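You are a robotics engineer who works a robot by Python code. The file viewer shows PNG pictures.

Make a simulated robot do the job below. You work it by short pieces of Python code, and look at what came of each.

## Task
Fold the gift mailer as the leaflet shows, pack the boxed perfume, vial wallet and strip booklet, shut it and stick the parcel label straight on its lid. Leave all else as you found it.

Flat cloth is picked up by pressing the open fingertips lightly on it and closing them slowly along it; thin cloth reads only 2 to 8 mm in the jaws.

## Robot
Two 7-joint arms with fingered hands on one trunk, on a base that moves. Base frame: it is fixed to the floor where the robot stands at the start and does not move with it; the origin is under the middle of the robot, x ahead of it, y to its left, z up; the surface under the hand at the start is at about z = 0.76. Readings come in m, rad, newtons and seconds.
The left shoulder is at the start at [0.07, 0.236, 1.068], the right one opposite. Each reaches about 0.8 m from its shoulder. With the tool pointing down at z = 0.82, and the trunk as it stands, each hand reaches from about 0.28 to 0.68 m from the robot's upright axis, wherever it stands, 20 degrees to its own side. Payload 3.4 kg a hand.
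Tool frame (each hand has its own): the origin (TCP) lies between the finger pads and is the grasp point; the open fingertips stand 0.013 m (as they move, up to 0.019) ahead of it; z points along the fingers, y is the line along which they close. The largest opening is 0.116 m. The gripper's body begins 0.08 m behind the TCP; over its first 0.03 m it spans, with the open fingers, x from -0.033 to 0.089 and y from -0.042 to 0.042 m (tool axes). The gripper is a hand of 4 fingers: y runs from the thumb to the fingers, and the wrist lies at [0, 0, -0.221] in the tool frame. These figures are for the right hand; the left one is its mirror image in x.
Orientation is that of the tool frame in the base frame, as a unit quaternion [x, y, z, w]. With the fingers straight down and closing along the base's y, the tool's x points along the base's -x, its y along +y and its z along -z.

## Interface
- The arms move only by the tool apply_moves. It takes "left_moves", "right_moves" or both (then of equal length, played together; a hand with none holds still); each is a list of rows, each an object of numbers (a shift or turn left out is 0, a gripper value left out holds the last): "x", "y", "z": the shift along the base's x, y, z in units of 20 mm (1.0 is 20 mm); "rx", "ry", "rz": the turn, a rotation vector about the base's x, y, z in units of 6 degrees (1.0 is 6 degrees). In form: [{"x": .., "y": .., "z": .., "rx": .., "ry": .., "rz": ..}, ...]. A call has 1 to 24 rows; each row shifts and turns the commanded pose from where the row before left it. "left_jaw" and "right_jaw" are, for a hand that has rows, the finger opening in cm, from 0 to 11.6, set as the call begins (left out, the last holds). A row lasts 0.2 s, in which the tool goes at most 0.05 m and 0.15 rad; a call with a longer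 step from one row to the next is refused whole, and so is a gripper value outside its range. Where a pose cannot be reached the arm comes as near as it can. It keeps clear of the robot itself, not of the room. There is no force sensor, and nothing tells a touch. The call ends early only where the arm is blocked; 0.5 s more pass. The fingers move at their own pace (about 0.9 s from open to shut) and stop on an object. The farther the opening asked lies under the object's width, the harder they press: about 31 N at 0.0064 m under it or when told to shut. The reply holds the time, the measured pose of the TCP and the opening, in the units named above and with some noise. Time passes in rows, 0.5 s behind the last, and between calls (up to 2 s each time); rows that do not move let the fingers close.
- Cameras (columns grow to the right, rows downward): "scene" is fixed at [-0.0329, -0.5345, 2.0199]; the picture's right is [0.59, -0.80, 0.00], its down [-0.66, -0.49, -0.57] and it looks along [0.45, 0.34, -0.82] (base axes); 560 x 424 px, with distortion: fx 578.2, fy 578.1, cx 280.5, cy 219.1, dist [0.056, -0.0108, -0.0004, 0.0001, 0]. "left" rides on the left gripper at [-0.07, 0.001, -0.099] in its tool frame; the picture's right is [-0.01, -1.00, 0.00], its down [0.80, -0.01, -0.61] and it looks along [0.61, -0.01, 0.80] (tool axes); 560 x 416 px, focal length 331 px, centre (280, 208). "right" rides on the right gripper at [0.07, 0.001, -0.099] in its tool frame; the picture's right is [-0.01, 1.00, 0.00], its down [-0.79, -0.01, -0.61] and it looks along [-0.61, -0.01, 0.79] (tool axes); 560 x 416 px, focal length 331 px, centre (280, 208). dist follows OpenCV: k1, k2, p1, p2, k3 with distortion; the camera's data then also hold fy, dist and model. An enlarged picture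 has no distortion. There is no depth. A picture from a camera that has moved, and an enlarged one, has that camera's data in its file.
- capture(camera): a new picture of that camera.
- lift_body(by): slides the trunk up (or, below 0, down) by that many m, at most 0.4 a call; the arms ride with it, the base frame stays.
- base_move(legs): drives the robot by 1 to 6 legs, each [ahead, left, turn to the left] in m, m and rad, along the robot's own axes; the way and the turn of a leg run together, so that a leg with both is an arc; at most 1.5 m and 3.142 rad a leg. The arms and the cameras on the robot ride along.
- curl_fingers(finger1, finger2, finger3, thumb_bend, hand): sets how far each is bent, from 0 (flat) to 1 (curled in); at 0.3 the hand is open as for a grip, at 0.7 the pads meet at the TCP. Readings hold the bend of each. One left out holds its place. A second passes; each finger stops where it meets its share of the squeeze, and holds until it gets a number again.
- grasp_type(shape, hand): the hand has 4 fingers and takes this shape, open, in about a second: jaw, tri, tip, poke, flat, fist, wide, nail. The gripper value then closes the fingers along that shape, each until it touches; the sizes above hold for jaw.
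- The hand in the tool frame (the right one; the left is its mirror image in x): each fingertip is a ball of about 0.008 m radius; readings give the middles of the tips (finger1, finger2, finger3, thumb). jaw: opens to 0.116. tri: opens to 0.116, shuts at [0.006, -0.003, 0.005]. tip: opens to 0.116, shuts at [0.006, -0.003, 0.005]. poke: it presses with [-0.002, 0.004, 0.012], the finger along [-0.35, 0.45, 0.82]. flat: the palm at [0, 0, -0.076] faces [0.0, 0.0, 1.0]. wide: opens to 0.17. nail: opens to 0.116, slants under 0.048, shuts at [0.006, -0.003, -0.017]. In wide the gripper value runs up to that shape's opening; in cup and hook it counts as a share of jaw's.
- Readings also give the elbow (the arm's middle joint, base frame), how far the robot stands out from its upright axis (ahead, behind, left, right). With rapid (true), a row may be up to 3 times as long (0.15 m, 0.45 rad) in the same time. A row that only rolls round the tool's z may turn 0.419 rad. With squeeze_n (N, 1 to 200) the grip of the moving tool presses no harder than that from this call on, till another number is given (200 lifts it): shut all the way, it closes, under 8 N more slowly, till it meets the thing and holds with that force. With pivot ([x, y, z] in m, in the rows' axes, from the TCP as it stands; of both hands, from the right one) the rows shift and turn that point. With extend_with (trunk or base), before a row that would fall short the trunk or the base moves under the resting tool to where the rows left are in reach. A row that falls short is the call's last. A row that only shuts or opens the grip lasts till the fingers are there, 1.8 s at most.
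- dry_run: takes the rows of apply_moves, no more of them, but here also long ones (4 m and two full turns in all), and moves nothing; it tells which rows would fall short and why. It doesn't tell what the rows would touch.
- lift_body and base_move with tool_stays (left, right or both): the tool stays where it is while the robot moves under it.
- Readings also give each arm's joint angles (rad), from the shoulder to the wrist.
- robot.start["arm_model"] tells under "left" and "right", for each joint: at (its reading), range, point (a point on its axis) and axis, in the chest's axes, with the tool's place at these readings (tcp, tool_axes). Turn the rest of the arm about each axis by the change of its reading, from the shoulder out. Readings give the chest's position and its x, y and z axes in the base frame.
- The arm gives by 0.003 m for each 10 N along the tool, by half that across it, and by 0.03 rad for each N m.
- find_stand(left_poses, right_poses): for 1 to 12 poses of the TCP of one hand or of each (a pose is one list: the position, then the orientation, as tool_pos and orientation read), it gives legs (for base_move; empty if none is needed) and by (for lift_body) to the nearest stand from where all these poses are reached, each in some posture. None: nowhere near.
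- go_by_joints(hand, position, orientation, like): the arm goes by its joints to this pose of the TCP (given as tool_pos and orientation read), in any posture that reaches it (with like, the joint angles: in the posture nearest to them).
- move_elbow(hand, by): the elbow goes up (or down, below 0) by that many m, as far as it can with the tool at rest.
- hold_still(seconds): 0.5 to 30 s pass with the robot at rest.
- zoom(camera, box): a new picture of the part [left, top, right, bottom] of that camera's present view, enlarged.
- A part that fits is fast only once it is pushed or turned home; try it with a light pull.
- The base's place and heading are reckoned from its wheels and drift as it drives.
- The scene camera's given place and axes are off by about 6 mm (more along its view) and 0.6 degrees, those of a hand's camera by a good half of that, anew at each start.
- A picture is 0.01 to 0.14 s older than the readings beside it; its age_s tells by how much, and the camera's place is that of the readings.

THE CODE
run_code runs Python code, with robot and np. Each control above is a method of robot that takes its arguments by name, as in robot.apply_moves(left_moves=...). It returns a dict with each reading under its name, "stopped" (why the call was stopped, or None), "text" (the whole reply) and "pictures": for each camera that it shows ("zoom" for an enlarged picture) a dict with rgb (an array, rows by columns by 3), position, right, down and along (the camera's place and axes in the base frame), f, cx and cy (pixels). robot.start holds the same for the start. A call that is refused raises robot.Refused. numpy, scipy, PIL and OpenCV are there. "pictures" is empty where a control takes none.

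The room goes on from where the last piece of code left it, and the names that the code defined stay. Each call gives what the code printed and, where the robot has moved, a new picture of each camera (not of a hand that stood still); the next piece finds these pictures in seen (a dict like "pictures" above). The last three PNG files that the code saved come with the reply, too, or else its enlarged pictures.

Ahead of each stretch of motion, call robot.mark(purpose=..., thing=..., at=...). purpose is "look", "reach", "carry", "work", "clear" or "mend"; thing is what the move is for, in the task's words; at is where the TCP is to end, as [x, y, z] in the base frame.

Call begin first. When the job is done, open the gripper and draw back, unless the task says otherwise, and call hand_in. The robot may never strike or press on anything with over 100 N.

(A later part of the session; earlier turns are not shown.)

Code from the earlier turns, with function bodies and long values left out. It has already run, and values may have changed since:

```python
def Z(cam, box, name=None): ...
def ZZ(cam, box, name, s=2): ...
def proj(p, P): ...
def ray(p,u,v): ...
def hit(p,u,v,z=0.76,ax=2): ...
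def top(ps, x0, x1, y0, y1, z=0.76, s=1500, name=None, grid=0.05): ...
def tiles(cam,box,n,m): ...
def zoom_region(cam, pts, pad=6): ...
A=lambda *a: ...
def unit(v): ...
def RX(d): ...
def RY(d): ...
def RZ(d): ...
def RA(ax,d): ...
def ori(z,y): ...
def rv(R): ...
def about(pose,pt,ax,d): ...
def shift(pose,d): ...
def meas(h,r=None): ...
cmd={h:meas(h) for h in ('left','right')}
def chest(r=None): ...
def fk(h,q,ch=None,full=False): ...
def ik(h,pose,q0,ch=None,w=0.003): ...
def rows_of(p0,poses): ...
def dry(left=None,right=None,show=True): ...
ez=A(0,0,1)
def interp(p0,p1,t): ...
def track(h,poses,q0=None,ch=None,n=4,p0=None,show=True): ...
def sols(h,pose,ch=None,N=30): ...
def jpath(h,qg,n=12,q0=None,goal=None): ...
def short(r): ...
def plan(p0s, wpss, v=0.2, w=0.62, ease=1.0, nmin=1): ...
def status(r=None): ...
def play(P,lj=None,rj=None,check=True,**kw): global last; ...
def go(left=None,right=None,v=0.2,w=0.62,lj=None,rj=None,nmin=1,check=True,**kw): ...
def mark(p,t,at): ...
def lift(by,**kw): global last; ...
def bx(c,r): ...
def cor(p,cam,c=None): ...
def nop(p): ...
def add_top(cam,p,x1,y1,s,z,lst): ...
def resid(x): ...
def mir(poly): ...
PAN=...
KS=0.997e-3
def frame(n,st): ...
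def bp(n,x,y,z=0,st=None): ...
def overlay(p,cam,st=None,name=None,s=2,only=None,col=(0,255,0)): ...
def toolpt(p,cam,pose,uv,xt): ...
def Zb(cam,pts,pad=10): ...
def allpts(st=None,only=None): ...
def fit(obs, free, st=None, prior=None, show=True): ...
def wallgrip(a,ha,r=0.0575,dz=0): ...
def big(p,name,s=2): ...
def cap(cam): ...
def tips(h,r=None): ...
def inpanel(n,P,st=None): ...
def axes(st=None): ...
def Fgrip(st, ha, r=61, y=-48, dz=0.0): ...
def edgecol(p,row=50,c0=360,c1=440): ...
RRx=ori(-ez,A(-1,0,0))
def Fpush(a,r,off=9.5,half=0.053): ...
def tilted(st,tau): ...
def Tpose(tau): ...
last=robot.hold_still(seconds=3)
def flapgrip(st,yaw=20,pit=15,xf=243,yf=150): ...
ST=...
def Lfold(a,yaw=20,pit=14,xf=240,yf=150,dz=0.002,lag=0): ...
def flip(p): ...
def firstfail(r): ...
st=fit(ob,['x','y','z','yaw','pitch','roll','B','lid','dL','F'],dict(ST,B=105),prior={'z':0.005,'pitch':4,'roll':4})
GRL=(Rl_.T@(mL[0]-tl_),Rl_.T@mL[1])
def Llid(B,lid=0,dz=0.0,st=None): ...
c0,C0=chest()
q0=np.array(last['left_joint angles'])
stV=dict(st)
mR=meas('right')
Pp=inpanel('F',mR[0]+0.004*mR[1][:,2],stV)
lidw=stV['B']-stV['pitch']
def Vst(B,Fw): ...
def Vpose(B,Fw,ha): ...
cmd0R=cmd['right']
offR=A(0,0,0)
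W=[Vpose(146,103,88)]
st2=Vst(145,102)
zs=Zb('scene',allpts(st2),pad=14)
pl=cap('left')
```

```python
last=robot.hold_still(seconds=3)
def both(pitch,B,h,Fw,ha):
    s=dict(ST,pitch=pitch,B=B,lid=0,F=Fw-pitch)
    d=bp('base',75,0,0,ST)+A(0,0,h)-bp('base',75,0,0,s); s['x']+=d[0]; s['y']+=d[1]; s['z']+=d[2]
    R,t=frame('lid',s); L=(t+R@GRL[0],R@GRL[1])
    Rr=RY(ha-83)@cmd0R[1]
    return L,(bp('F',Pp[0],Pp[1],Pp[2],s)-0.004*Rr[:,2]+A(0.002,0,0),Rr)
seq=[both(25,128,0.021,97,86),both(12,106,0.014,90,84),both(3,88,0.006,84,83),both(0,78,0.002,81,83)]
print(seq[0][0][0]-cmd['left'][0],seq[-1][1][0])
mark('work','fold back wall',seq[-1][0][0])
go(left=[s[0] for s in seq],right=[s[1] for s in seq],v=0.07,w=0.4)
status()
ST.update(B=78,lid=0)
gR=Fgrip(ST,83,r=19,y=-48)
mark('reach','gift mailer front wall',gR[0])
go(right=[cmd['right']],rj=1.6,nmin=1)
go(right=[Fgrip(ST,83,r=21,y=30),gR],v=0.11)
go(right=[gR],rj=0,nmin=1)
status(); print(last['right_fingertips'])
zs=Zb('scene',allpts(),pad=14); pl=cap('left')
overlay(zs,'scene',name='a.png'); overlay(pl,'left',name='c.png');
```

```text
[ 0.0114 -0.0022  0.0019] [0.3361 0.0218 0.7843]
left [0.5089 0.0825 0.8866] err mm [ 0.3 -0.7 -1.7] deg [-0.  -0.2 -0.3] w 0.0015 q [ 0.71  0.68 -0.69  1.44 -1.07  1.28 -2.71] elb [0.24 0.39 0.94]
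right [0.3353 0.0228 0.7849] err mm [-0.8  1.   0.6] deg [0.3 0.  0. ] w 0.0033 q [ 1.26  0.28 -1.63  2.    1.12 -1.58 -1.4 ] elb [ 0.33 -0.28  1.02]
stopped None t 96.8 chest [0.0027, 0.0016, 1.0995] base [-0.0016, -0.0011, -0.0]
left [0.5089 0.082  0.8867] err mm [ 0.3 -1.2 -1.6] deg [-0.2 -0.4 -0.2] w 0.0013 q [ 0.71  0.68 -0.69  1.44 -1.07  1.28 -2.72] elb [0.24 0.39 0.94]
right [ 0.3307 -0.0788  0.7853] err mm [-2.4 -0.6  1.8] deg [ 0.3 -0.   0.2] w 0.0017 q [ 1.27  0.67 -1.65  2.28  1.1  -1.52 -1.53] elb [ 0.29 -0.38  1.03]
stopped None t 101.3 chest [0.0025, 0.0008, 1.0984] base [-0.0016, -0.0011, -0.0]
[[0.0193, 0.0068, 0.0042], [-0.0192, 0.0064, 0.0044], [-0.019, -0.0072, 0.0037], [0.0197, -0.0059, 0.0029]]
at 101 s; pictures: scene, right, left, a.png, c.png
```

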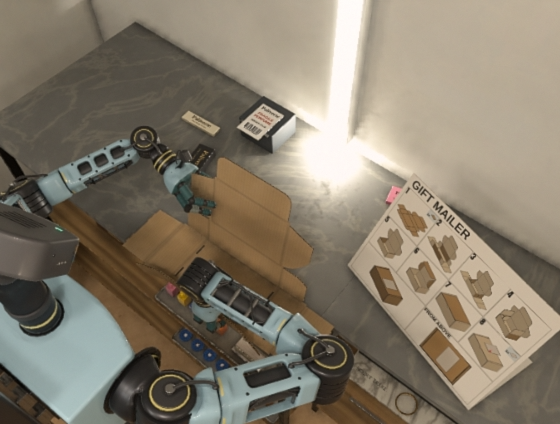

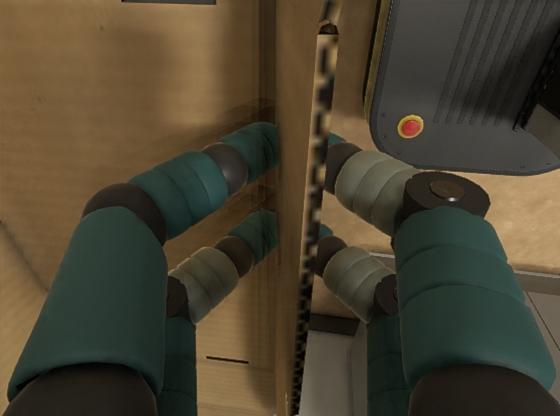

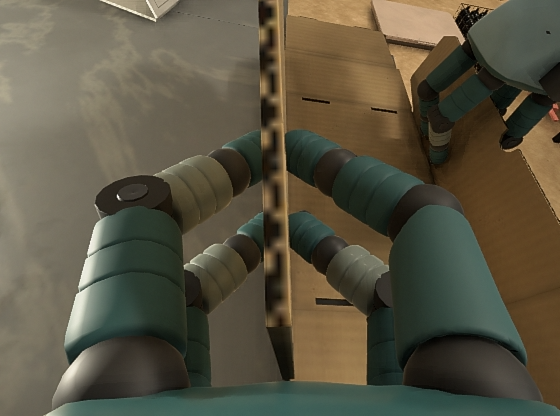

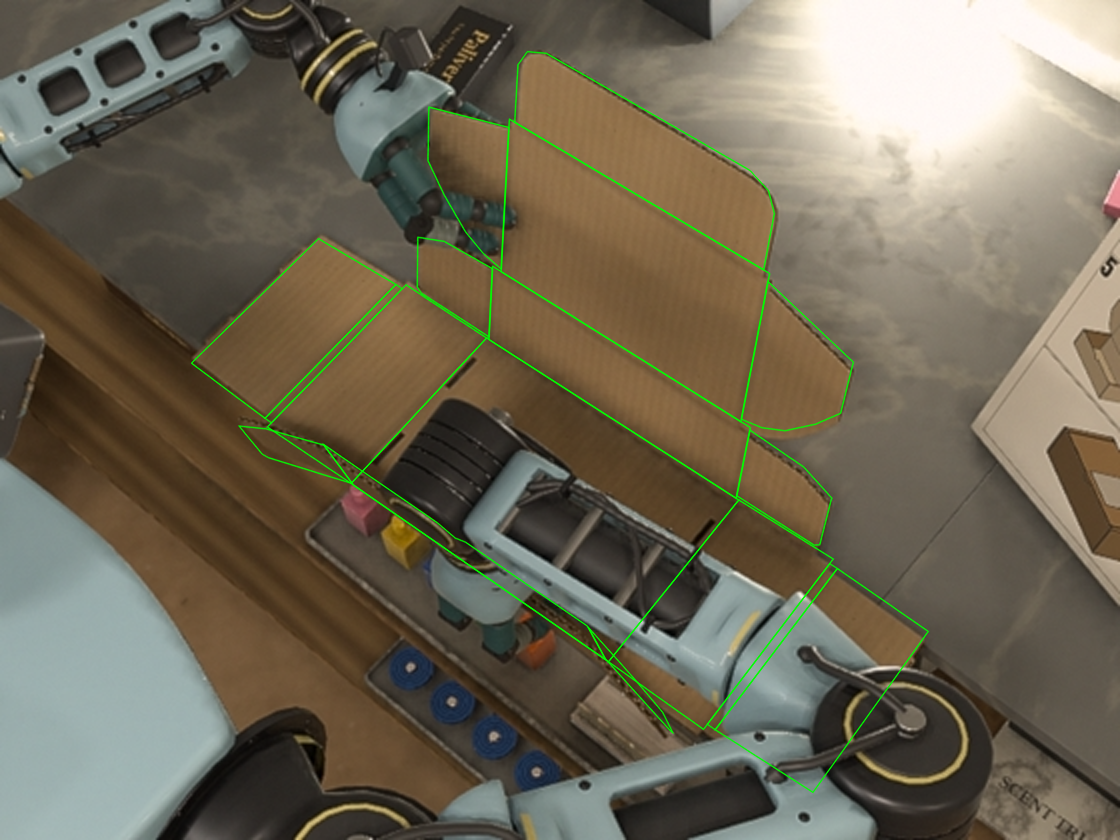

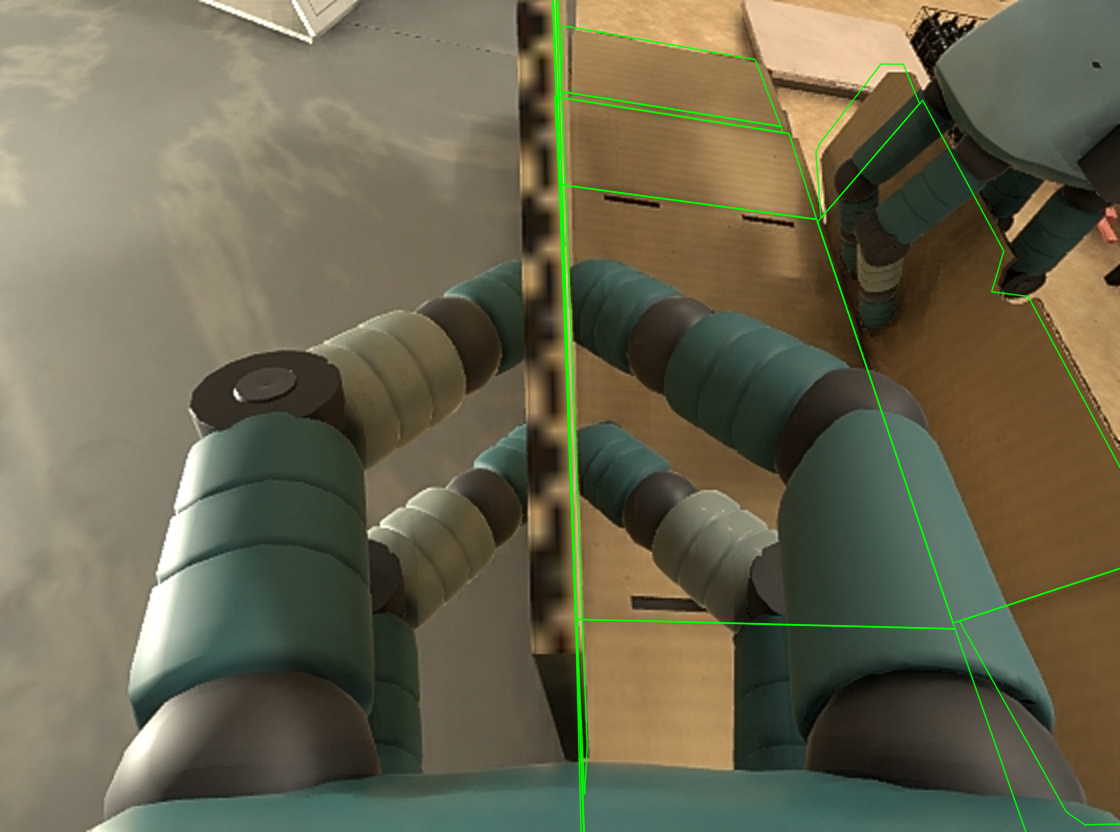

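```python
RLx=ori(-ez,A(1,0,0))    # left hand down, closing along x, camera inward
l0_=cmd['left']
out=(l0_[0]-0.095*l0_[1][:,2]+A(0,0,-0.01),l0_[1])
preE=(bp('base',-25,240,90),RZ(1)@RLx)
mid=(A(0.46,0.225,0.89),interp(out,preE,0.4)[1])
mark('reach','gift mailer left ears',preE[0])
go(left=[cmd['left']],lj=5,nmin=1)
go(left=[out],v=0.13)
go(left=[mid,preE],v=0.15,w=0.65,lj=11.6)
status()
zs=big(Zb('scene',allpts(),pad=20),'a.png'); pl=big(cap('left'),'b.png'); pr=big(cap('right'),'c.png')
```

```text
left [0.3809 0.2083 0.8494] err mm [-0.5 -1.5 -1.1] deg [-0.1 -0.1 -0.1] w 0.1155 q [ 0.91  1.   -0.95  2.21 -1.82  1.8  -2.06] elb [0.21 0.46 1.01]
right [ 0.3307 -0.0789  0.7854] err mm [-2.4 -0.7  1.9] deg [0.3 0.  0.2] w 0.0018 q [ 1.27  0.67 -1.65  2.28  1.1  -1.53 -1.53] elb [ 0.29 -0.38  1.03]
stopped None t 107.1 chest [0.002, 0.0009, 1.0984] base [-0.0016, -0.0011, -0.0]
at 107 s; pictures: scene, left, a.png, b.png, c.png
```

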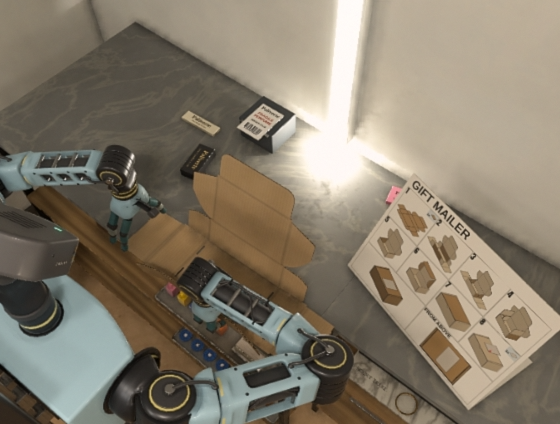

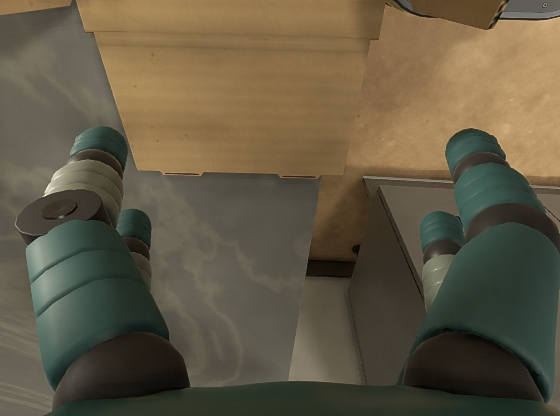

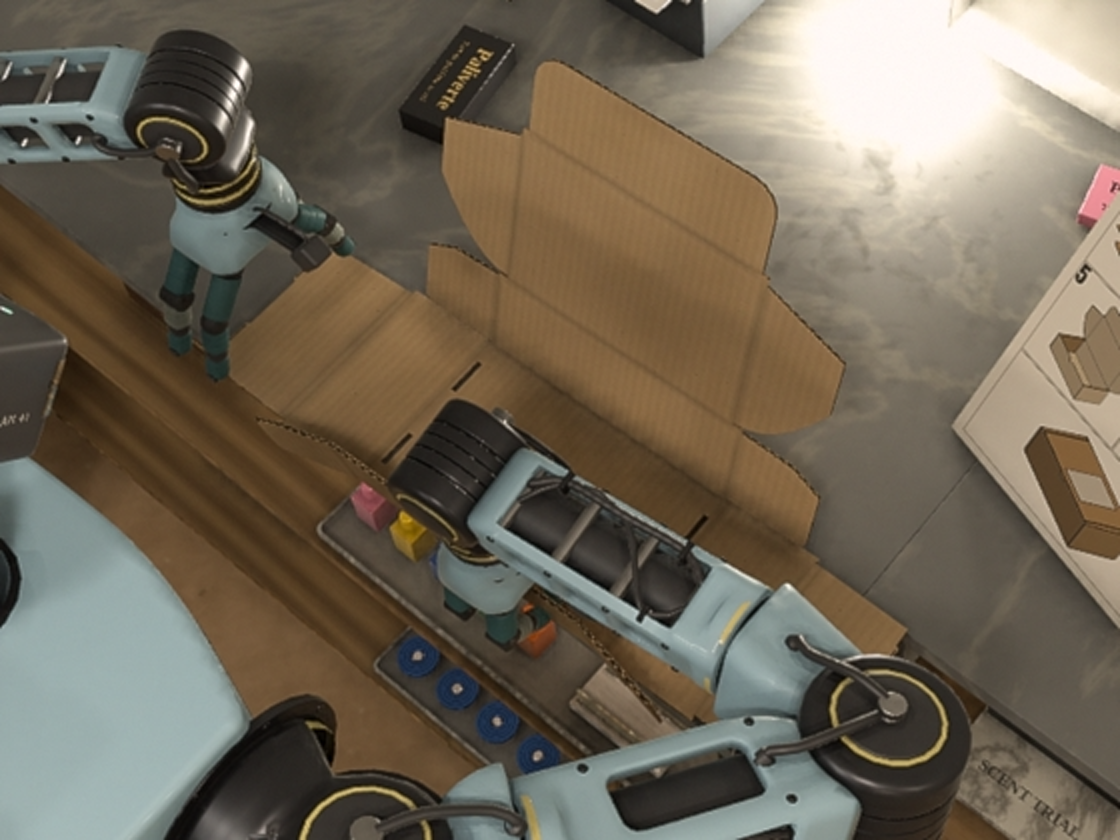

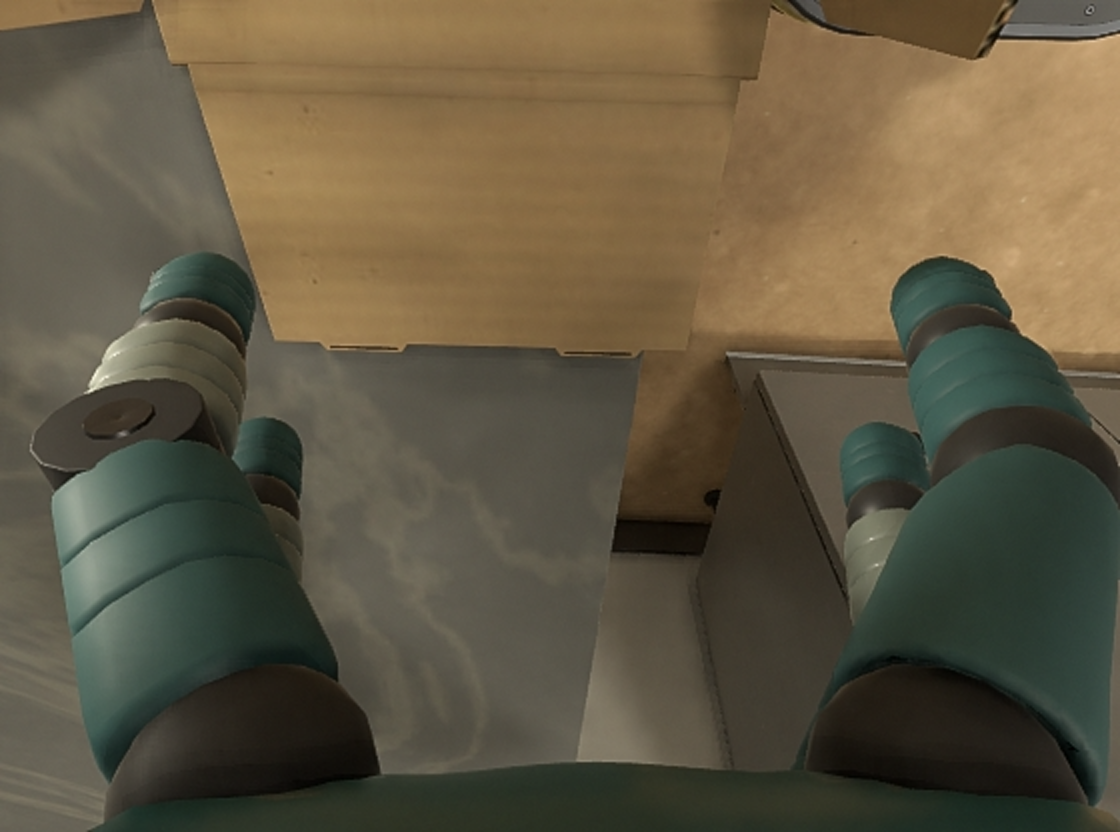

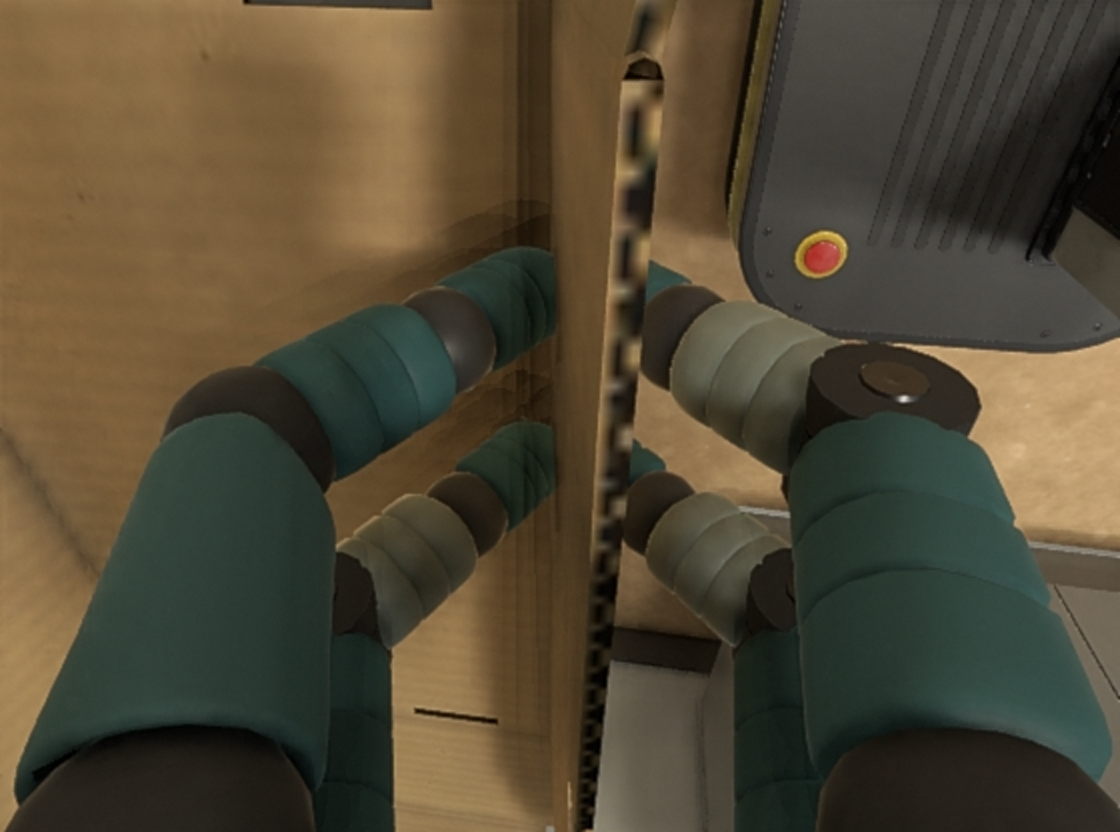

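```python
ob=[(zs,'scene',2,[(905,632,'iR',69,-278.2),(216,363,'iL',-69,278.2),(258,419,'eFL',-135.7,183.5),(479,363,'base',55,110),(704,516,'base',55,-110),(386,461,'base',-55,110),(831,412,'dR',218.5,-174.9),(845,366,'dR',269,-174.9),(446,119,'dL',269,174.9),(443,168,'dL',218.5,174.9),(768,278,'lid',301,-105.4),(526,128,'lid',301,105.4),(429,243,'eBL',135.7,183.5),(820,497,'eBR',135.7,-183.5),(739,426,'B',154.1,-113.3),(500,272,'B',154.1,113.3),(600,86,'tuck',373.4,0,373.4,50),(700,141,'tuck',373.4,0,373.4,50),(663,718,'eFR',-135.7,-183.5)]),
 (pl,'left',2,[(274,341,'iL',69,278.2),(687,350,'iL',-69,278.2),(172,65,'oL',76,195.5),(757,79,'oL',-76,195.5),(982,57,'eFL',-135.7,183.5),(140,12,'eBL',82.3,183.5)]),
 (pr,'right',2,[(416,711,'base',-24.2,110),(498,721,'base',-55,110),(628,300,'F',-153.4,0,-153.4,50),(600,700,'F',-153.4,0,-153.4,50)])]
ST=fit(ob,['x','y','z','yaw','pitch','roll','B','lid','tuck','dL','dR','F','eFL','eFR','eBL','eBR'],ST,prior={'z':0.003,'pitch':2,'roll':1})
overlay(zs,'scene',name='a.png'); overlay(pl,'left',name='b.png');
```

```text
{'x': (0.4099, 0.0009), 'y': (-0.0279, 0.0006), 'z': (0.7594, 0.0012), 'yaw': (-0.1, 0.2), 'pitch': (0.4, 0.7), 'roll': (0.2, 0.2), 'B': (76.0, 1.2), 'lid': (-0.2, 1.4), 'tuck': (-1.3, 2.1), 'dL': (1.2, 1.4), 'dR': (-0.6, 1.6), 'F': (79.9, 1.5), 'eFL': (-12.9, 1.2), 'eFR': (-14.5, 1.3), 'eBL': (0.9, 1.1), 'eBR': (-1.5, 1.5)}
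res mm [ 2.3  4.7  2.1  1.   1.7  1.9  1.7  1.2  1.5  0.9  0.3  1.   0.4  0.2  3.6  0.9  1.3  1.3 13.2  0.4  0.1  0.9  0.3  1.2  0.4  5.6  5.5  0.5  0.1]
at 107 s; pictures: a.png, b.png
```

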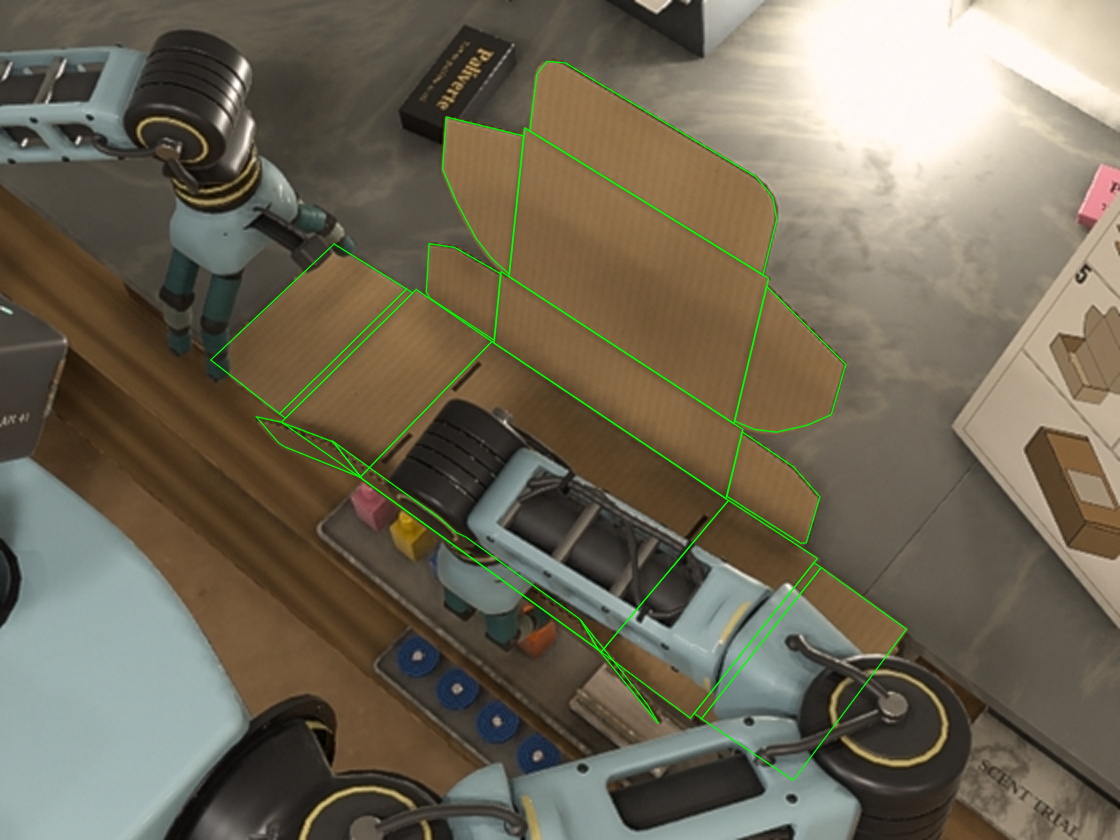

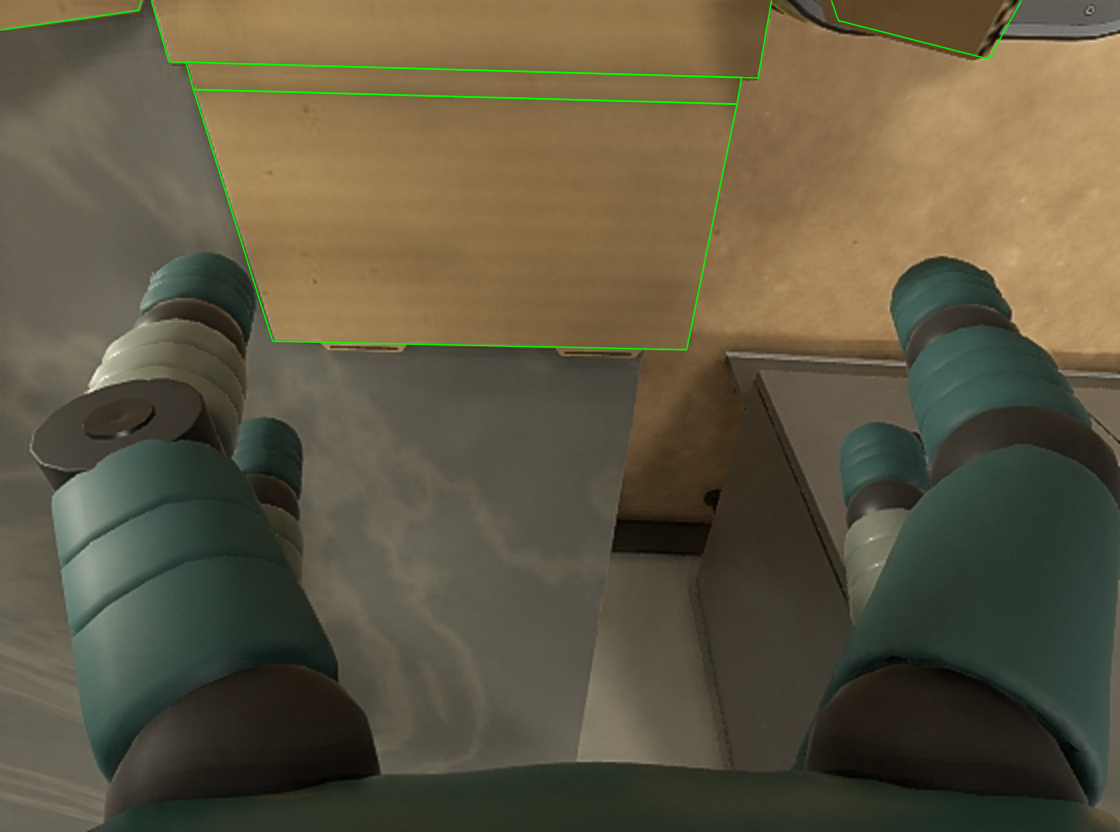

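```python
ST.update(z=0.7605,pitch=0,roll=0,lid=0,tuck=0,dL=0,dR=0,eBL=0,eBR=0,yaw=0)
def hand_spheres(h,hand='left',body=True):
    # h: half distance of tip centres in mm. rows: x,y,z,r (tool frame, m), tag
    out=[]; t=(h-5)/61
    J=[(26,-77,13),(35+20*t,-32-9*t,11.5),(16+(h-5)*0.78,-8,8.7),(h,5,8.3)]
    for sx in (-19,19):
        for sy in (-1,1):
            for a,b in zip(J,J[1:]):
                for u in np.linspace(0,1,7):
                    v=np.array(a)*(1-u)+np.array(b)*u; out.append((sx,sy*v[0],v[1],v[2]))
    nf=len(out)
    if body:
        for x in (-21,0,21):
            for y in (-30,-15,0,15,30):
                for z in (-88,-108): out.append((x,y,z,12))
        for z,r in ((-130,36),(-155,38),(-185,42),(-221,52)): out.append((0,0,z,r))
        s=-1 if hand=='left' else 1
        out+=[(s*74,0,-100,17),(s*52,0,-112,9)]
    return np.array(out)/1000,nf
def poly_dist(n,C,st):
    R,t=frame(n,st); L=(C-t)@R/KS; poly=np.array(PAN[n][3],float)
    a=poly; b=np.roll(poly,-1,0); P=L[:,None,:2]
    u=np.clip(((P-a)*(b-a)).sum(-1)/((b-a)**2).sum(-1),0,1); d=np.linalg.norm(P-(a+u[...,None]*(b-a)),axis=-1).min(1)
    cr=((a[:,1]>P[...,1])!=(b[:,1]>P[...,1]))&(P[...,0]<(b[:,0]-a[:,0])*(P[...,1]-a[:,1])/(b[:,1]-a[:,1]+1e-9)+a[:,0])
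    d=np.where(cr.sum(1)%2==1,0,d)
    return np.hypot(d,L[:,2])*KS
def clear(n,pose,h,st,hand):
    S,_=hand_spheres(h,hand); C=pose[0]+S[:,:3]@pose[1].T
    return float((poly_dist(n,C,st)-S[:,3]-0.0015).min())
def simpush(hand,wps,st,movers,watch,n=8,frac=0.52):
    # wps: list of (pose,h); movers: panels pushed to larger angles
    st=dict(st); rest={m:st.get(m,0) for m in movers}; peak=dict(rest)
    for (p0,h0),(p1,h1) in zip(wps,wps[1:]):
        mc={w:1 for w in watch}
        for t in np.arange(1,n+1)/n:
            p=interp(p0,p1,t); h=h0+(h1-h0)*t
            for m in movers:
                a=st.get(m,0)
                while clear(m,p,h,dict(st,**{m:a}),hand)<0 and a<200: a+=2
                while a-2>=rest[m] and clear(m,p,h,dict(st,**{m:a-2}),hand)>=0: a-=2
                st[m]=a; peak[m]=max(peak[m],a); rest[m]=max(rest[m],frac*peak[m] if peak[m]>20 else rest[m])
            for w in watch: mc[w]=min(mc[w],clear(w,p,h,st,hand))
        print(inpanel('base',p1[0],st),h1,{m:round(st[m]) for m in movers},{w:round(v*1000) for w,v in mc.items()})
    return st
def EL(cx,cy,z=37,yaw=0,sg=1):
    return (bp('base',cx,sg*cy,z),RZ(ST['yaw']+yaw*sg)@(RLx if sg>0 else RRx))
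earA=[(EL(-25,240,90),66),(EL(-62,205,50),66),(EL(-60,186),66),(EL(-35,184),58),(EL(-14,174),46),(EL(-2,155),36),(EL(2,132),32),
      (EL(14,175),50),(EL(48,219),66),(EL(50,190),66),(EL(25,186),60),(EL(4,174),48),(EL(0,155),36),(EL(0,132),30),(EL(0,108),36),(EL(0,88),50),(EL(0,82),55)]
for F,B in ((80,76),(91,91)):
    simpush('left',earA,dict(ST,F=F,B=B),['eFL','eBL'],['F','B','lid','dL']); print()
```

```text
[-62. 205.  50.] 66 {'eFL': -13, 'eBL': 0} {'F': 61, 'B': 98, 'lid': 111, 'dL': 81}
[-60. 186.  37.] 66 {'eFL': -13, 'eBL': 0} {'F': 44, 'B': 82, 'lid': 102, 'dL': 95}
[-35. 184.  37.] 58 {'eFL': 15, 'eBL': 0} {'F': 38, 'B': 68, 'lid': 84, 'dL': 73}
[-14. 174.  37.] 46 {'eFL': 51, 'eBL': 0} {'F': 35, 'B': 55, 'lid': 64, 'dL': 55}
[ -2. 155.  37.] 36 {'eFL': 79, 'eBL': 0} {'F': 32, 'B': 40, 'lid': 46, 'dL': 42}
[  2. 132.  37.] 32 {'eFL': 109, 'eBL': 0} {'F': 31, 'B': 33, 'lid': 36, 'dL': 37}
[ 14. 175.  37.] 50 {'eFL': 61, 'eBL': 0} {'F': 33, 'B': 29, 'lid': 34, 'dL': 29}
[ 48. 219.  37.] 66 {'eFL': 57, 'eBL': 18} {'F': 57, 'B': 40, 'lid': 48, 'dL': 26}
[ 50. 190.  37.] 66 {'eFL': 57, 'eBL': 18} {'F': 76, 'B': 45, 'lid': 40, 'dL': 11}
[ 25. 186.  37.] 60 {'eFL': 57, 'eBL': 28} {'F': 60, 'B': 42, 'lid': 43, 'dL': 13}
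[  4. 174.  37.] 48 {'eFL': 59, 'eBL': 58} {'F': 45, 'B': 40, 'lid': 49, 'dL': 26}
[  0. 155.  37.] 36 {'eFL': 79, 'eBL': 80} {'F': 35, 'B': 39, 'lid': 45, 'dL': 38}
[  0. 132.  37.] 30 {'eFL': 109, 'eBL': 108} {'F': 31, 'B': 35, 'lid': 38, 'dL': 39}
[  0. 108.  37.] 36 {'eFL': 137, 'eBL': 132} {'F': 29, 'B': 34, 'lid': 36, 'dL': 38}
[ 0. 88. 37.] 50 {'eFL': 157, 'eBL': 156} {'F': 20, 'B': 22, 'lid': 31, 'dL': 32}
[ 0. 82. 37.] 55 {'eFL': 165, 'eBL': 162} {'F': 15, 'B': 17, 'lid': 29, 'dL': 30}

[-62. 205.  50.] 66 {'eFL': -13, 'eBL': 0} {'F': 56, 'B': 91, 'lid': 97, 'dL': 52}
[-60. 186.  37.] 66 {'eFL': -13, 'eBL': 0} {'F': 42, 'B': 77, 'lid': 86, 'dL': 72}
[-35. 184.  37.] 58 {'eFL': -1, 'eBL': 0} {'F': 39, 'B': 63, 'lid': 69, 'dL': 51}
[-14. 174.  37.] 46 {'eFL': 35, 'eBL': 0} {'F': 30, 'B': 44, 'lid': 50, 'dL': 34}
[ -2. 155.  37.] 36 {'eFL': 73, 'eBL': 0} {'F': 22, 'B': 25, 'lid': 30, 'dL': 22}
[  2. 132.  37.] 32 {'eFL': 115, 'eBL': 0} {'F': 18, 'B': 15, 'lid': 16, 'dL': 16}
[ 14. 175.  37.] 50 {'eFL': 61, 'eBL': 32} {'F': 20, 'B': 12, 'lid': 16, 'dL': 10}
[ 48. 219.  37.] 66 {'eFL': 61, 'eBL': 20} {'F': 50, 'B': 35, 'lid': 25, 'dL': -4}
[ 50. 190.  37.] 66 {'eFL': 61, 'eBL': 20} {'F': 72, 'B': 44, 'lid': 6, 'dL': -13}
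[ 25. 186.  37.] 60 {'eFL': 61, 'eBL': 20} {'F': 56, 'B': 40, 'lid': 9, 'dL': -12}
[  4. 174.  37.] 48 {'eFL': 61, 'eBL': 44} {'F': 37, 'B': 33, 'lid': 32, 'dL': 6}
[  0. 155.  37.] 36 {'eFL': 73, 'eBL': 74} {'F': 23, 'B': 23, 'lid': 29, 'dL': 19}
[  0. 132.  37.] 30 {'eFL': 117, 'eBL': 118} {'F': 17, 'B': 17, 'lid': 19, 'dL': 19}
[  0. 108.  37.] 36 {'eFL': 151, 'eBL': 152} {'F': 15, 'B': 15, 'lid': 16, 'dL': 18}
[ 0. 88. 37.] 50 {'eFL': 167, 'eBL': 168} {'F': 11, 'B': 11, 'lid': 11, 'dL': 11}
[ 0. 82. 37.] 55 {'eFL': 171, 'eBL': 172} {'F': 9, 'B': 9, 'lid': 9, 'dL': 10}
at 107 s; pictures: none, as the robot has not moved
```

```python
earA=[(EL(-25,240,90),66),(EL(-60,205,52),66),(EL(-58,187),66),(EL(-36,186),66),(EL(-30,183),36),(EL(-14,175),34),(EL(-2,155),34),(EL(2,136),34),(EL(0,178),34),
      (EL(2,216),66),(EL(48,217),66),(EL(50,192),66),(EL(26,188),66),(EL(20,185),34),(EL(4,176),32),(EL(0,155),32),(EL(0,114),32),(EL(0,108),46),(EL(0,102,14),46)]
simpush('left',earA,dict(ST,F=86,B=84),['eFL','eBL'],['F','B','lid','dL'])
mark('work','fold left ears in',EL(2,136)[0])
go(left=[EL(-60,205,52),EL(-58,187),EL(-36,186)],v=[0.12,0.07,0.06])
go(left=[EL(-14,175),EL(-2,155),EL(2,136)],v=0.055,lj=5.2)
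status()
overlay(Zb('scene',allpts(),pad=14),'scene',dict(ST,eFL=105),name='a.png');
```

```text
[-60. 205.  52.] 66 {'eFL': -13, 'eBL': 0} {'F': 60, 'B': 93, 'lid': 104, 'dL': 65}
[-58. 187.  37.] 66 {'eFL': -13, 'eBL': 0} {'F': 45, 'B': 79, 'lid': 92, 'dL': 81}
[-36. 186.  37.] 66 {'eFL': 1, 'eBL': 0} {'F': 41, 'B': 62, 'lid': 75, 'dL': 61}
[-30. 183.  37.] 36 {'eFL': 25, 'eBL': 0} {'F': 38, 'B': 64, 'lid': 76, 'dL': 61}
[-14. 175.  37.] 34 {'eFL': 47, 'eBL': 0} {'F': 35, 'B': 54, 'lid': 60, 'dL': 48}
[ -2. 155.  37.] 34 {'eFL': 77, 'eBL': 0} {'F': 27, 'B': 33, 'lid': 38, 'dL': 32}
[  2. 136.  37.] 34 {'eFL': 105, 'eBL': 0} {'F': 24, 'B': 23, 'lid': 26, 'dL': 25}
[  0. 178.  37.] 34 {'eFL': 55, 'eBL': 0} {'F': 25, 'B': 24, 'lid': 28, 'dL': 26}
[  2. 216.  37.] 66 {'eFL': 55, 'eBL': 0} {'F': 48, 'B': 49, 'lid': 56, 'dL': 38}
[ 48. 217.  37.] 66 {'eFL': 55, 'eBL': 0} {'F': 76, 'B': 56, 'lid': 37, 'dL': 11}
[ 50. 192.  37.] 66 {'eFL': 55, 'eBL': 0} {'F': 75, 'B': 48, 'lid': 22, 'dL': -3}
[ 26. 188.  37.] 66 {'eFL': 55, 'eBL': 14} {'F': 57, 'B': 43, 'lid': 25, 'dL': -1}
[ 20. 185.  37.] 34 {'eFL': 55, 'eBL': 36} {'F': 58, 'B': 42, 'lid': 46, 'dL': 17}
[  4. 176.  37.] 32 {'eFL': 57, 'eBL': 54} {'F': 46, 'B': 42, 'lid': 49, 'dL': 25}
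[  0. 155.  37.] 32 {'eFL': 77, 'eBL': 78} {'F': 29, 'B': 32, 'lid': 37, 'dL': 31}
[  0. 114.  37.] 32 {'eFL': 137, 'eBL': 134} {'F': 23, 'B': 25, 'lid': 27, 'dL': 27}
[  0. 108.  37.] 46 {'eFL': 147, 'eBL': 144} {'F': 18, 'B': 21, 'lid': 22, 'dL': 24}
[  0. 102.  14.] 46 {'eFL': 155, 'eBL': 152} {'F': 17, 'B': 19, 'lid': 22, 'dL': 25}
left [0.4119 0.1075 0.7979] err mm [-0.  -0.2  0.5] deg [ 0.1  0.1 -0.3] w 0.0436 q [ 0.94  0.61 -1.14  1.95 -2.03  1.78 -1.97] elb [0.27 0.37 0.97]
right [ 0.3315 -0.0784  0.7851] err mm [-1.6 -0.2  1.6] deg [ 0.   0.1 -0.2] w 0.0012 q [ 1.27  0.67 -1.65  2.28  1.1  -1.53 -1.53] elb [ 0.29 -0.38  1.03]
stopped None t 111.1 chest [0.0023, 0.0005, 1.0984] base [-0.0016, -0.0011, -0.0]
at 111 s; pictures: scene, left, a.png
```

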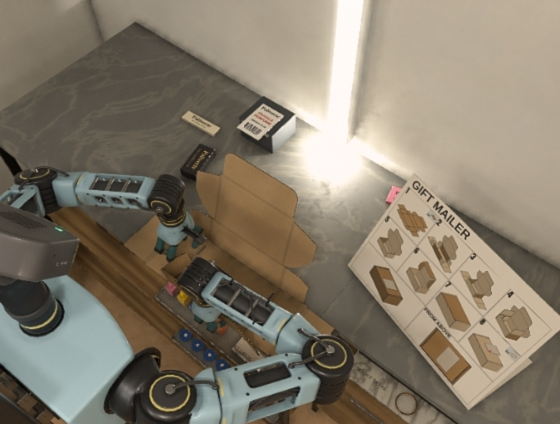

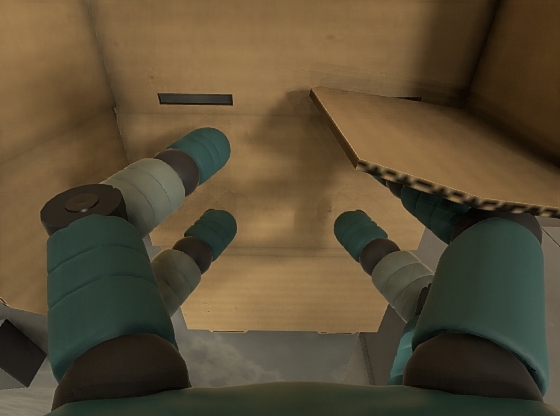

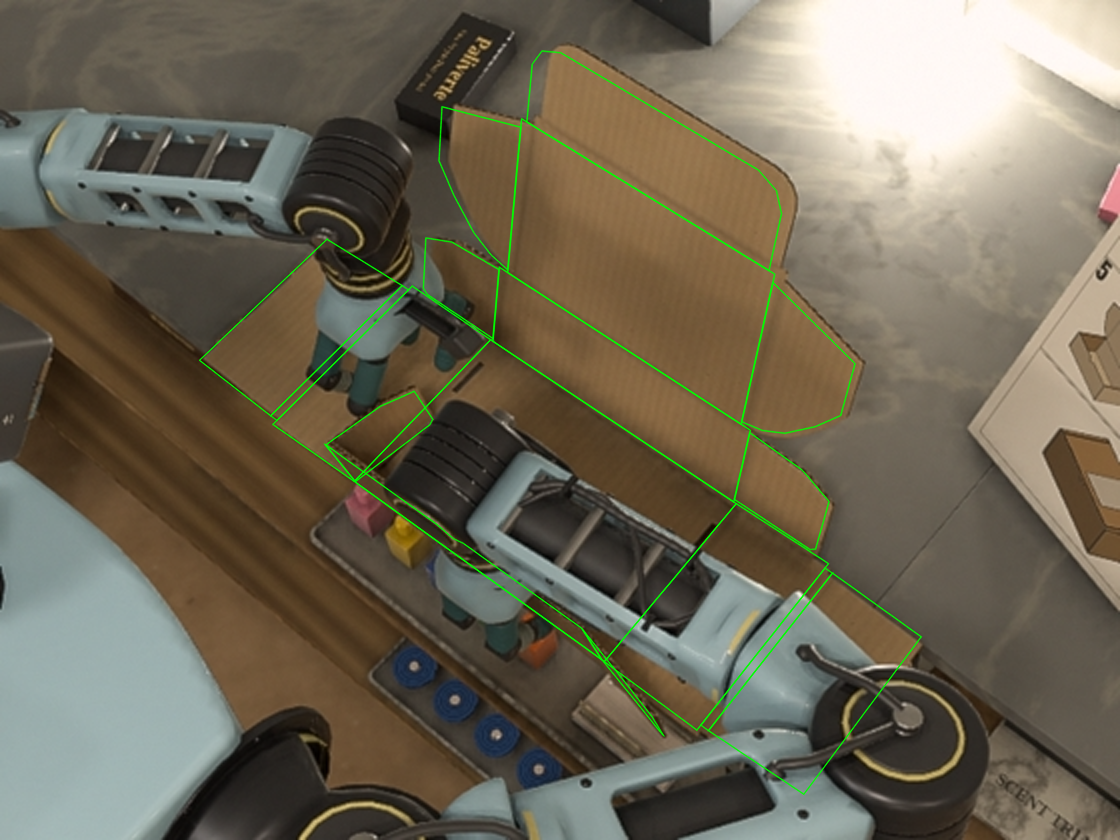

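```python
print(last['left_fingertips'])
ST['B']=73
go(left=[EL(0,180)],v=0.09)
go(left=[EL(2,216),EL(50,218),EL(52,191),EL(26,188)],v=[0.1,0.1,0.07,0.06],lj=11.6)
pl1=big(cap('left'),'b.png')
go(left=[EL(4,176),EL(0,155),EL(0,116)],v=0.055,lj=4.8)
status(); print(last['left_fingertips'])
zs=Zb('scene',allpts(),pad=14); overlay(zs,'scene',dict(ST,eFL=132,eBL=130),name='a.png'); pl=cap('left'); overlay(pl,'left',dict(ST,eFL=132,eBL=130),name='c.png');
```

```text
[[-0.0186, 0.0169, 0.002], [0.0191, 0.016, 0.0021], [0.0199, -0.0169, 0.0022], [-0.019, -0.0358, 0.0046]]
left [0.4091 0.0874 0.7974] err mm [-0.8 -0.3  0. ] deg [ 0.   0.  -0.2] w 0.0381 q [ 0.96  0.56 -1.16  1.93 -2.04  1.79 -1.93] elb [0.28 0.36 0.97]
right [ 0.3313 -0.0786  0.7854] err mm [-1.8 -0.4  1.9] deg [ 0.4  0.  -0.2] w 0.001 q [ 1.27  0.67 -1.64  2.28  1.1  -1.53 -1.53] elb [ 0.29 -0.38  1.03]
stopped None t 117.5 chest [0.0028, 0.0001, 1.0976] base [-0.0016, -0.0011, -0.0]
[[-0.0184, 0.0313, 0.005], [0.019, 0.0221, 0.0031], [0.0189, -0.0215, 0.0031], [-0.0195, -0.0257, 0.0045]]
at 118 s; pictures: scene, left, b.png, a.png, c.png
```

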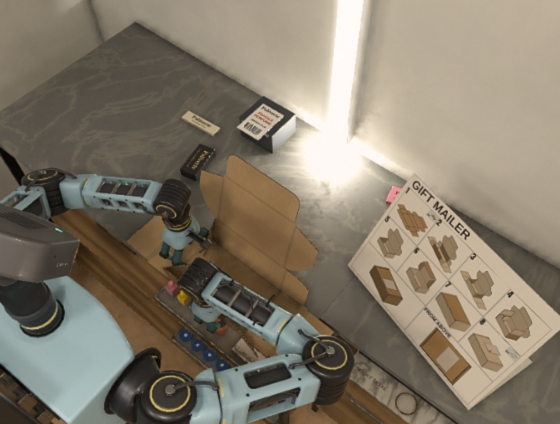

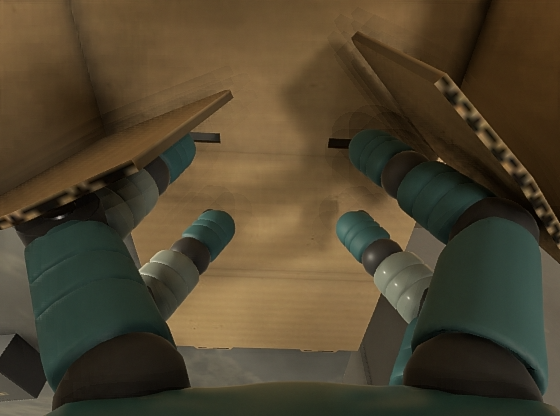

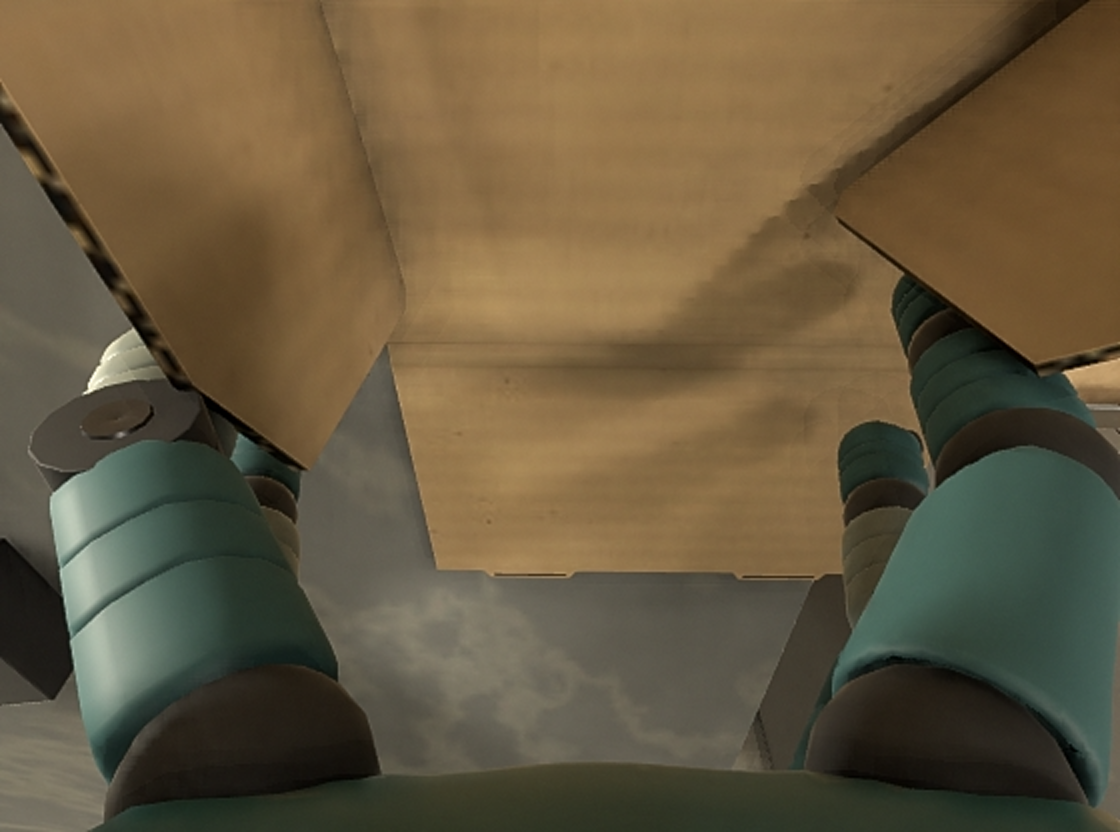

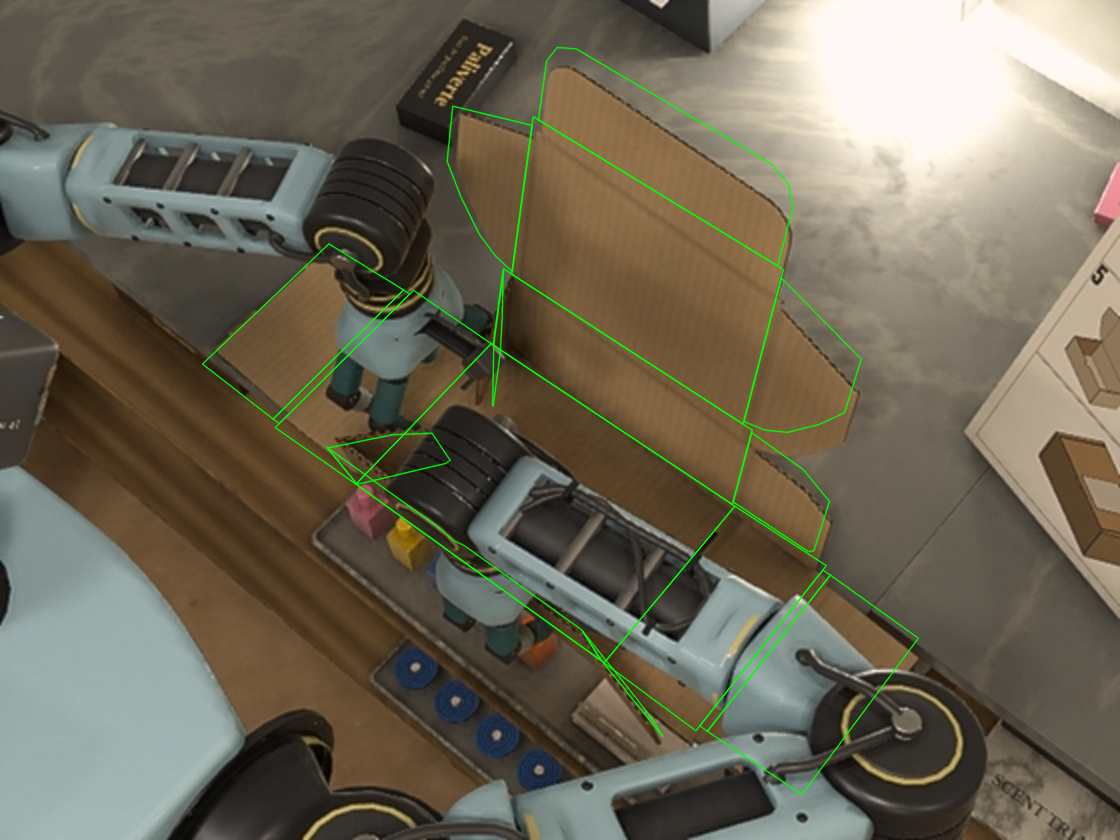

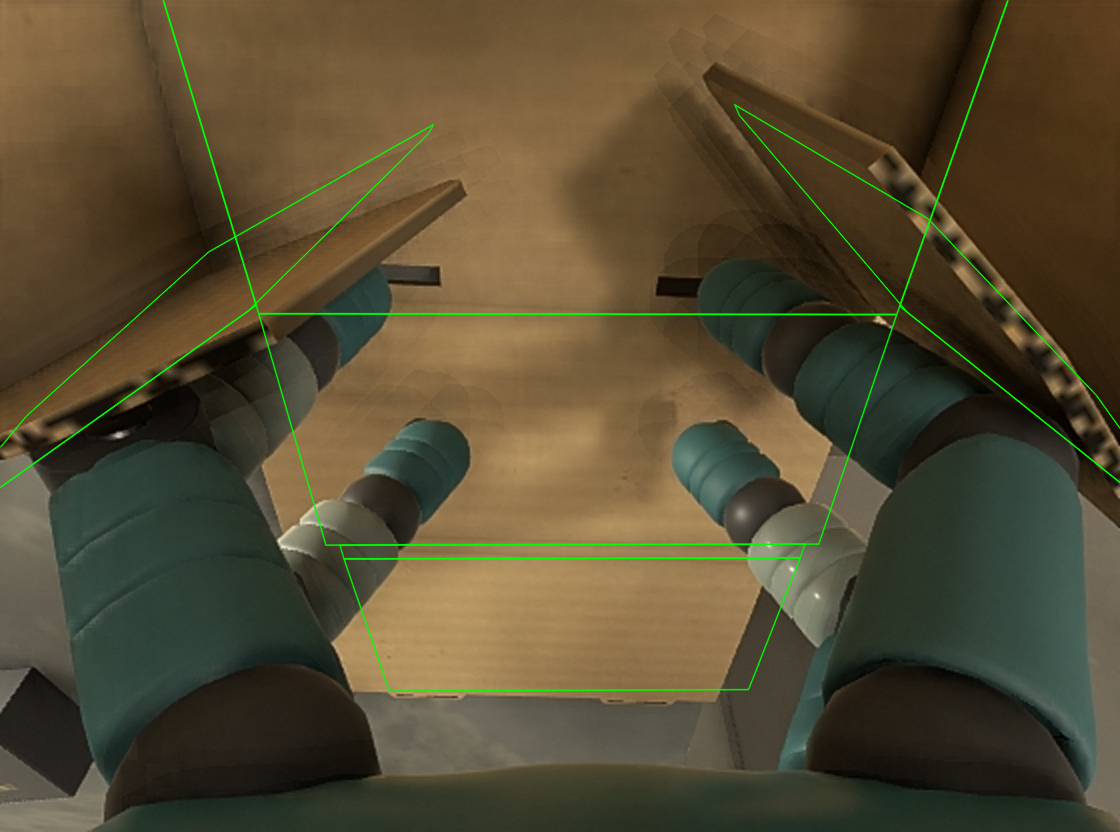

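```python
ob=[(zs,'scene',2,[(891,648,'iR',69,-278.2),(208,357,'iL',-69,278.2),(845,440,'dR',218.5,-174.9),(859,395,'dR',269,-174.9),(457,110,'dL',269,174.9),(781,295,'lid',301,-105.4),(538,133,'lid',301,105.4),(830,523,'eBR',135.7,-183.5),(751,447,'B',154.1,-113.3),(509,274,'B',154.1,113.3),(337,438,'F',-153.4,113.3),(648,733,'eFR',-135.7,-183.5)]),
 (pl,'left',2,[(440,276,'base',24.2,110),(657,287,'base',-24.2,110),(716,701,'iL',-69,278.2),(460,186,'eBL',80,182),(270,335,'eBL',135.7,183.5),(710,70,'eFL',-80,182),(882,157,'eFL',-135.7,183.5),(142,5,'base',75,0,75,50),(980,5,'base',-75,0,-75,50)])]
ST=fit(ob,['x','y','yaw','B','F','eFL','eBL'],dict(ST,eFL=125,eBL=120))
simpush('left',[(cmd['left'],28),(EL(0,108),44),(EL(0,100,30),44),(EL(0,78,14),44)],ST,['eFL','eBL'],['F','B','lid','dL'])
simpush('left',[(cmd['left'],28),(EL(0,108),38),(EL(0,100,30),38),(EL(0,78,14),38)],ST,['eFL','eBL'],['F','B','lid','dL']);
```

```text
{'x': (0.4102, 0.0007), 'y': (-0.0323, 0.0007), 'yaw': (-3.1, 0.2), 'B': (76.9, 0.4), 'F': (82.2, 0.9), 'eFL': (133.8, 1.3), 'eBL': (115.6, 1.1)}
res mm [18.6  8.6  3.   4.9  3.4  1.6  2.6  1.3  1.6  3.7  1.   6.4  1.9  1.6  4.9  2.4  5.4  1.9  1.6  0.5  1.3]
[  0. 108.  37.] 44 {'eFL': 142, 'eBL': 138} {'F': 23, 'B': 27, 'lid': 32, 'dL': 35}
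[  0. 100.  30.] 44 {'eFL': 148, 'eBL': 146} {'F': 23, 'B': 26, 'lid': 32, 'dL': 35}
[ 0. 78. 14.] 44 {'eFL': 162, 'eBL': 160} {'F': 21, 'B': 22, 'lid': 33, 'dL': 35}
[  0. 108.  37.] 38 {'eFL': 140, 'eBL': 134} {'F': 23, 'B': 32, 'lid': 34, 'dL': 37}
[  0. 100.  30.] 38 {'eFL': 146, 'eBL': 142} {'F': 25, 'B': 30, 'lid': 34, 'dL': 37}
[ 0. 78. 14.] 38 {'eFL': 160, 'eBL': 156} {'F': 23, 'B': 27, 'lid': 35, 'dL': 38}
at 118 s; pictures: none, as the robot has not moved
```

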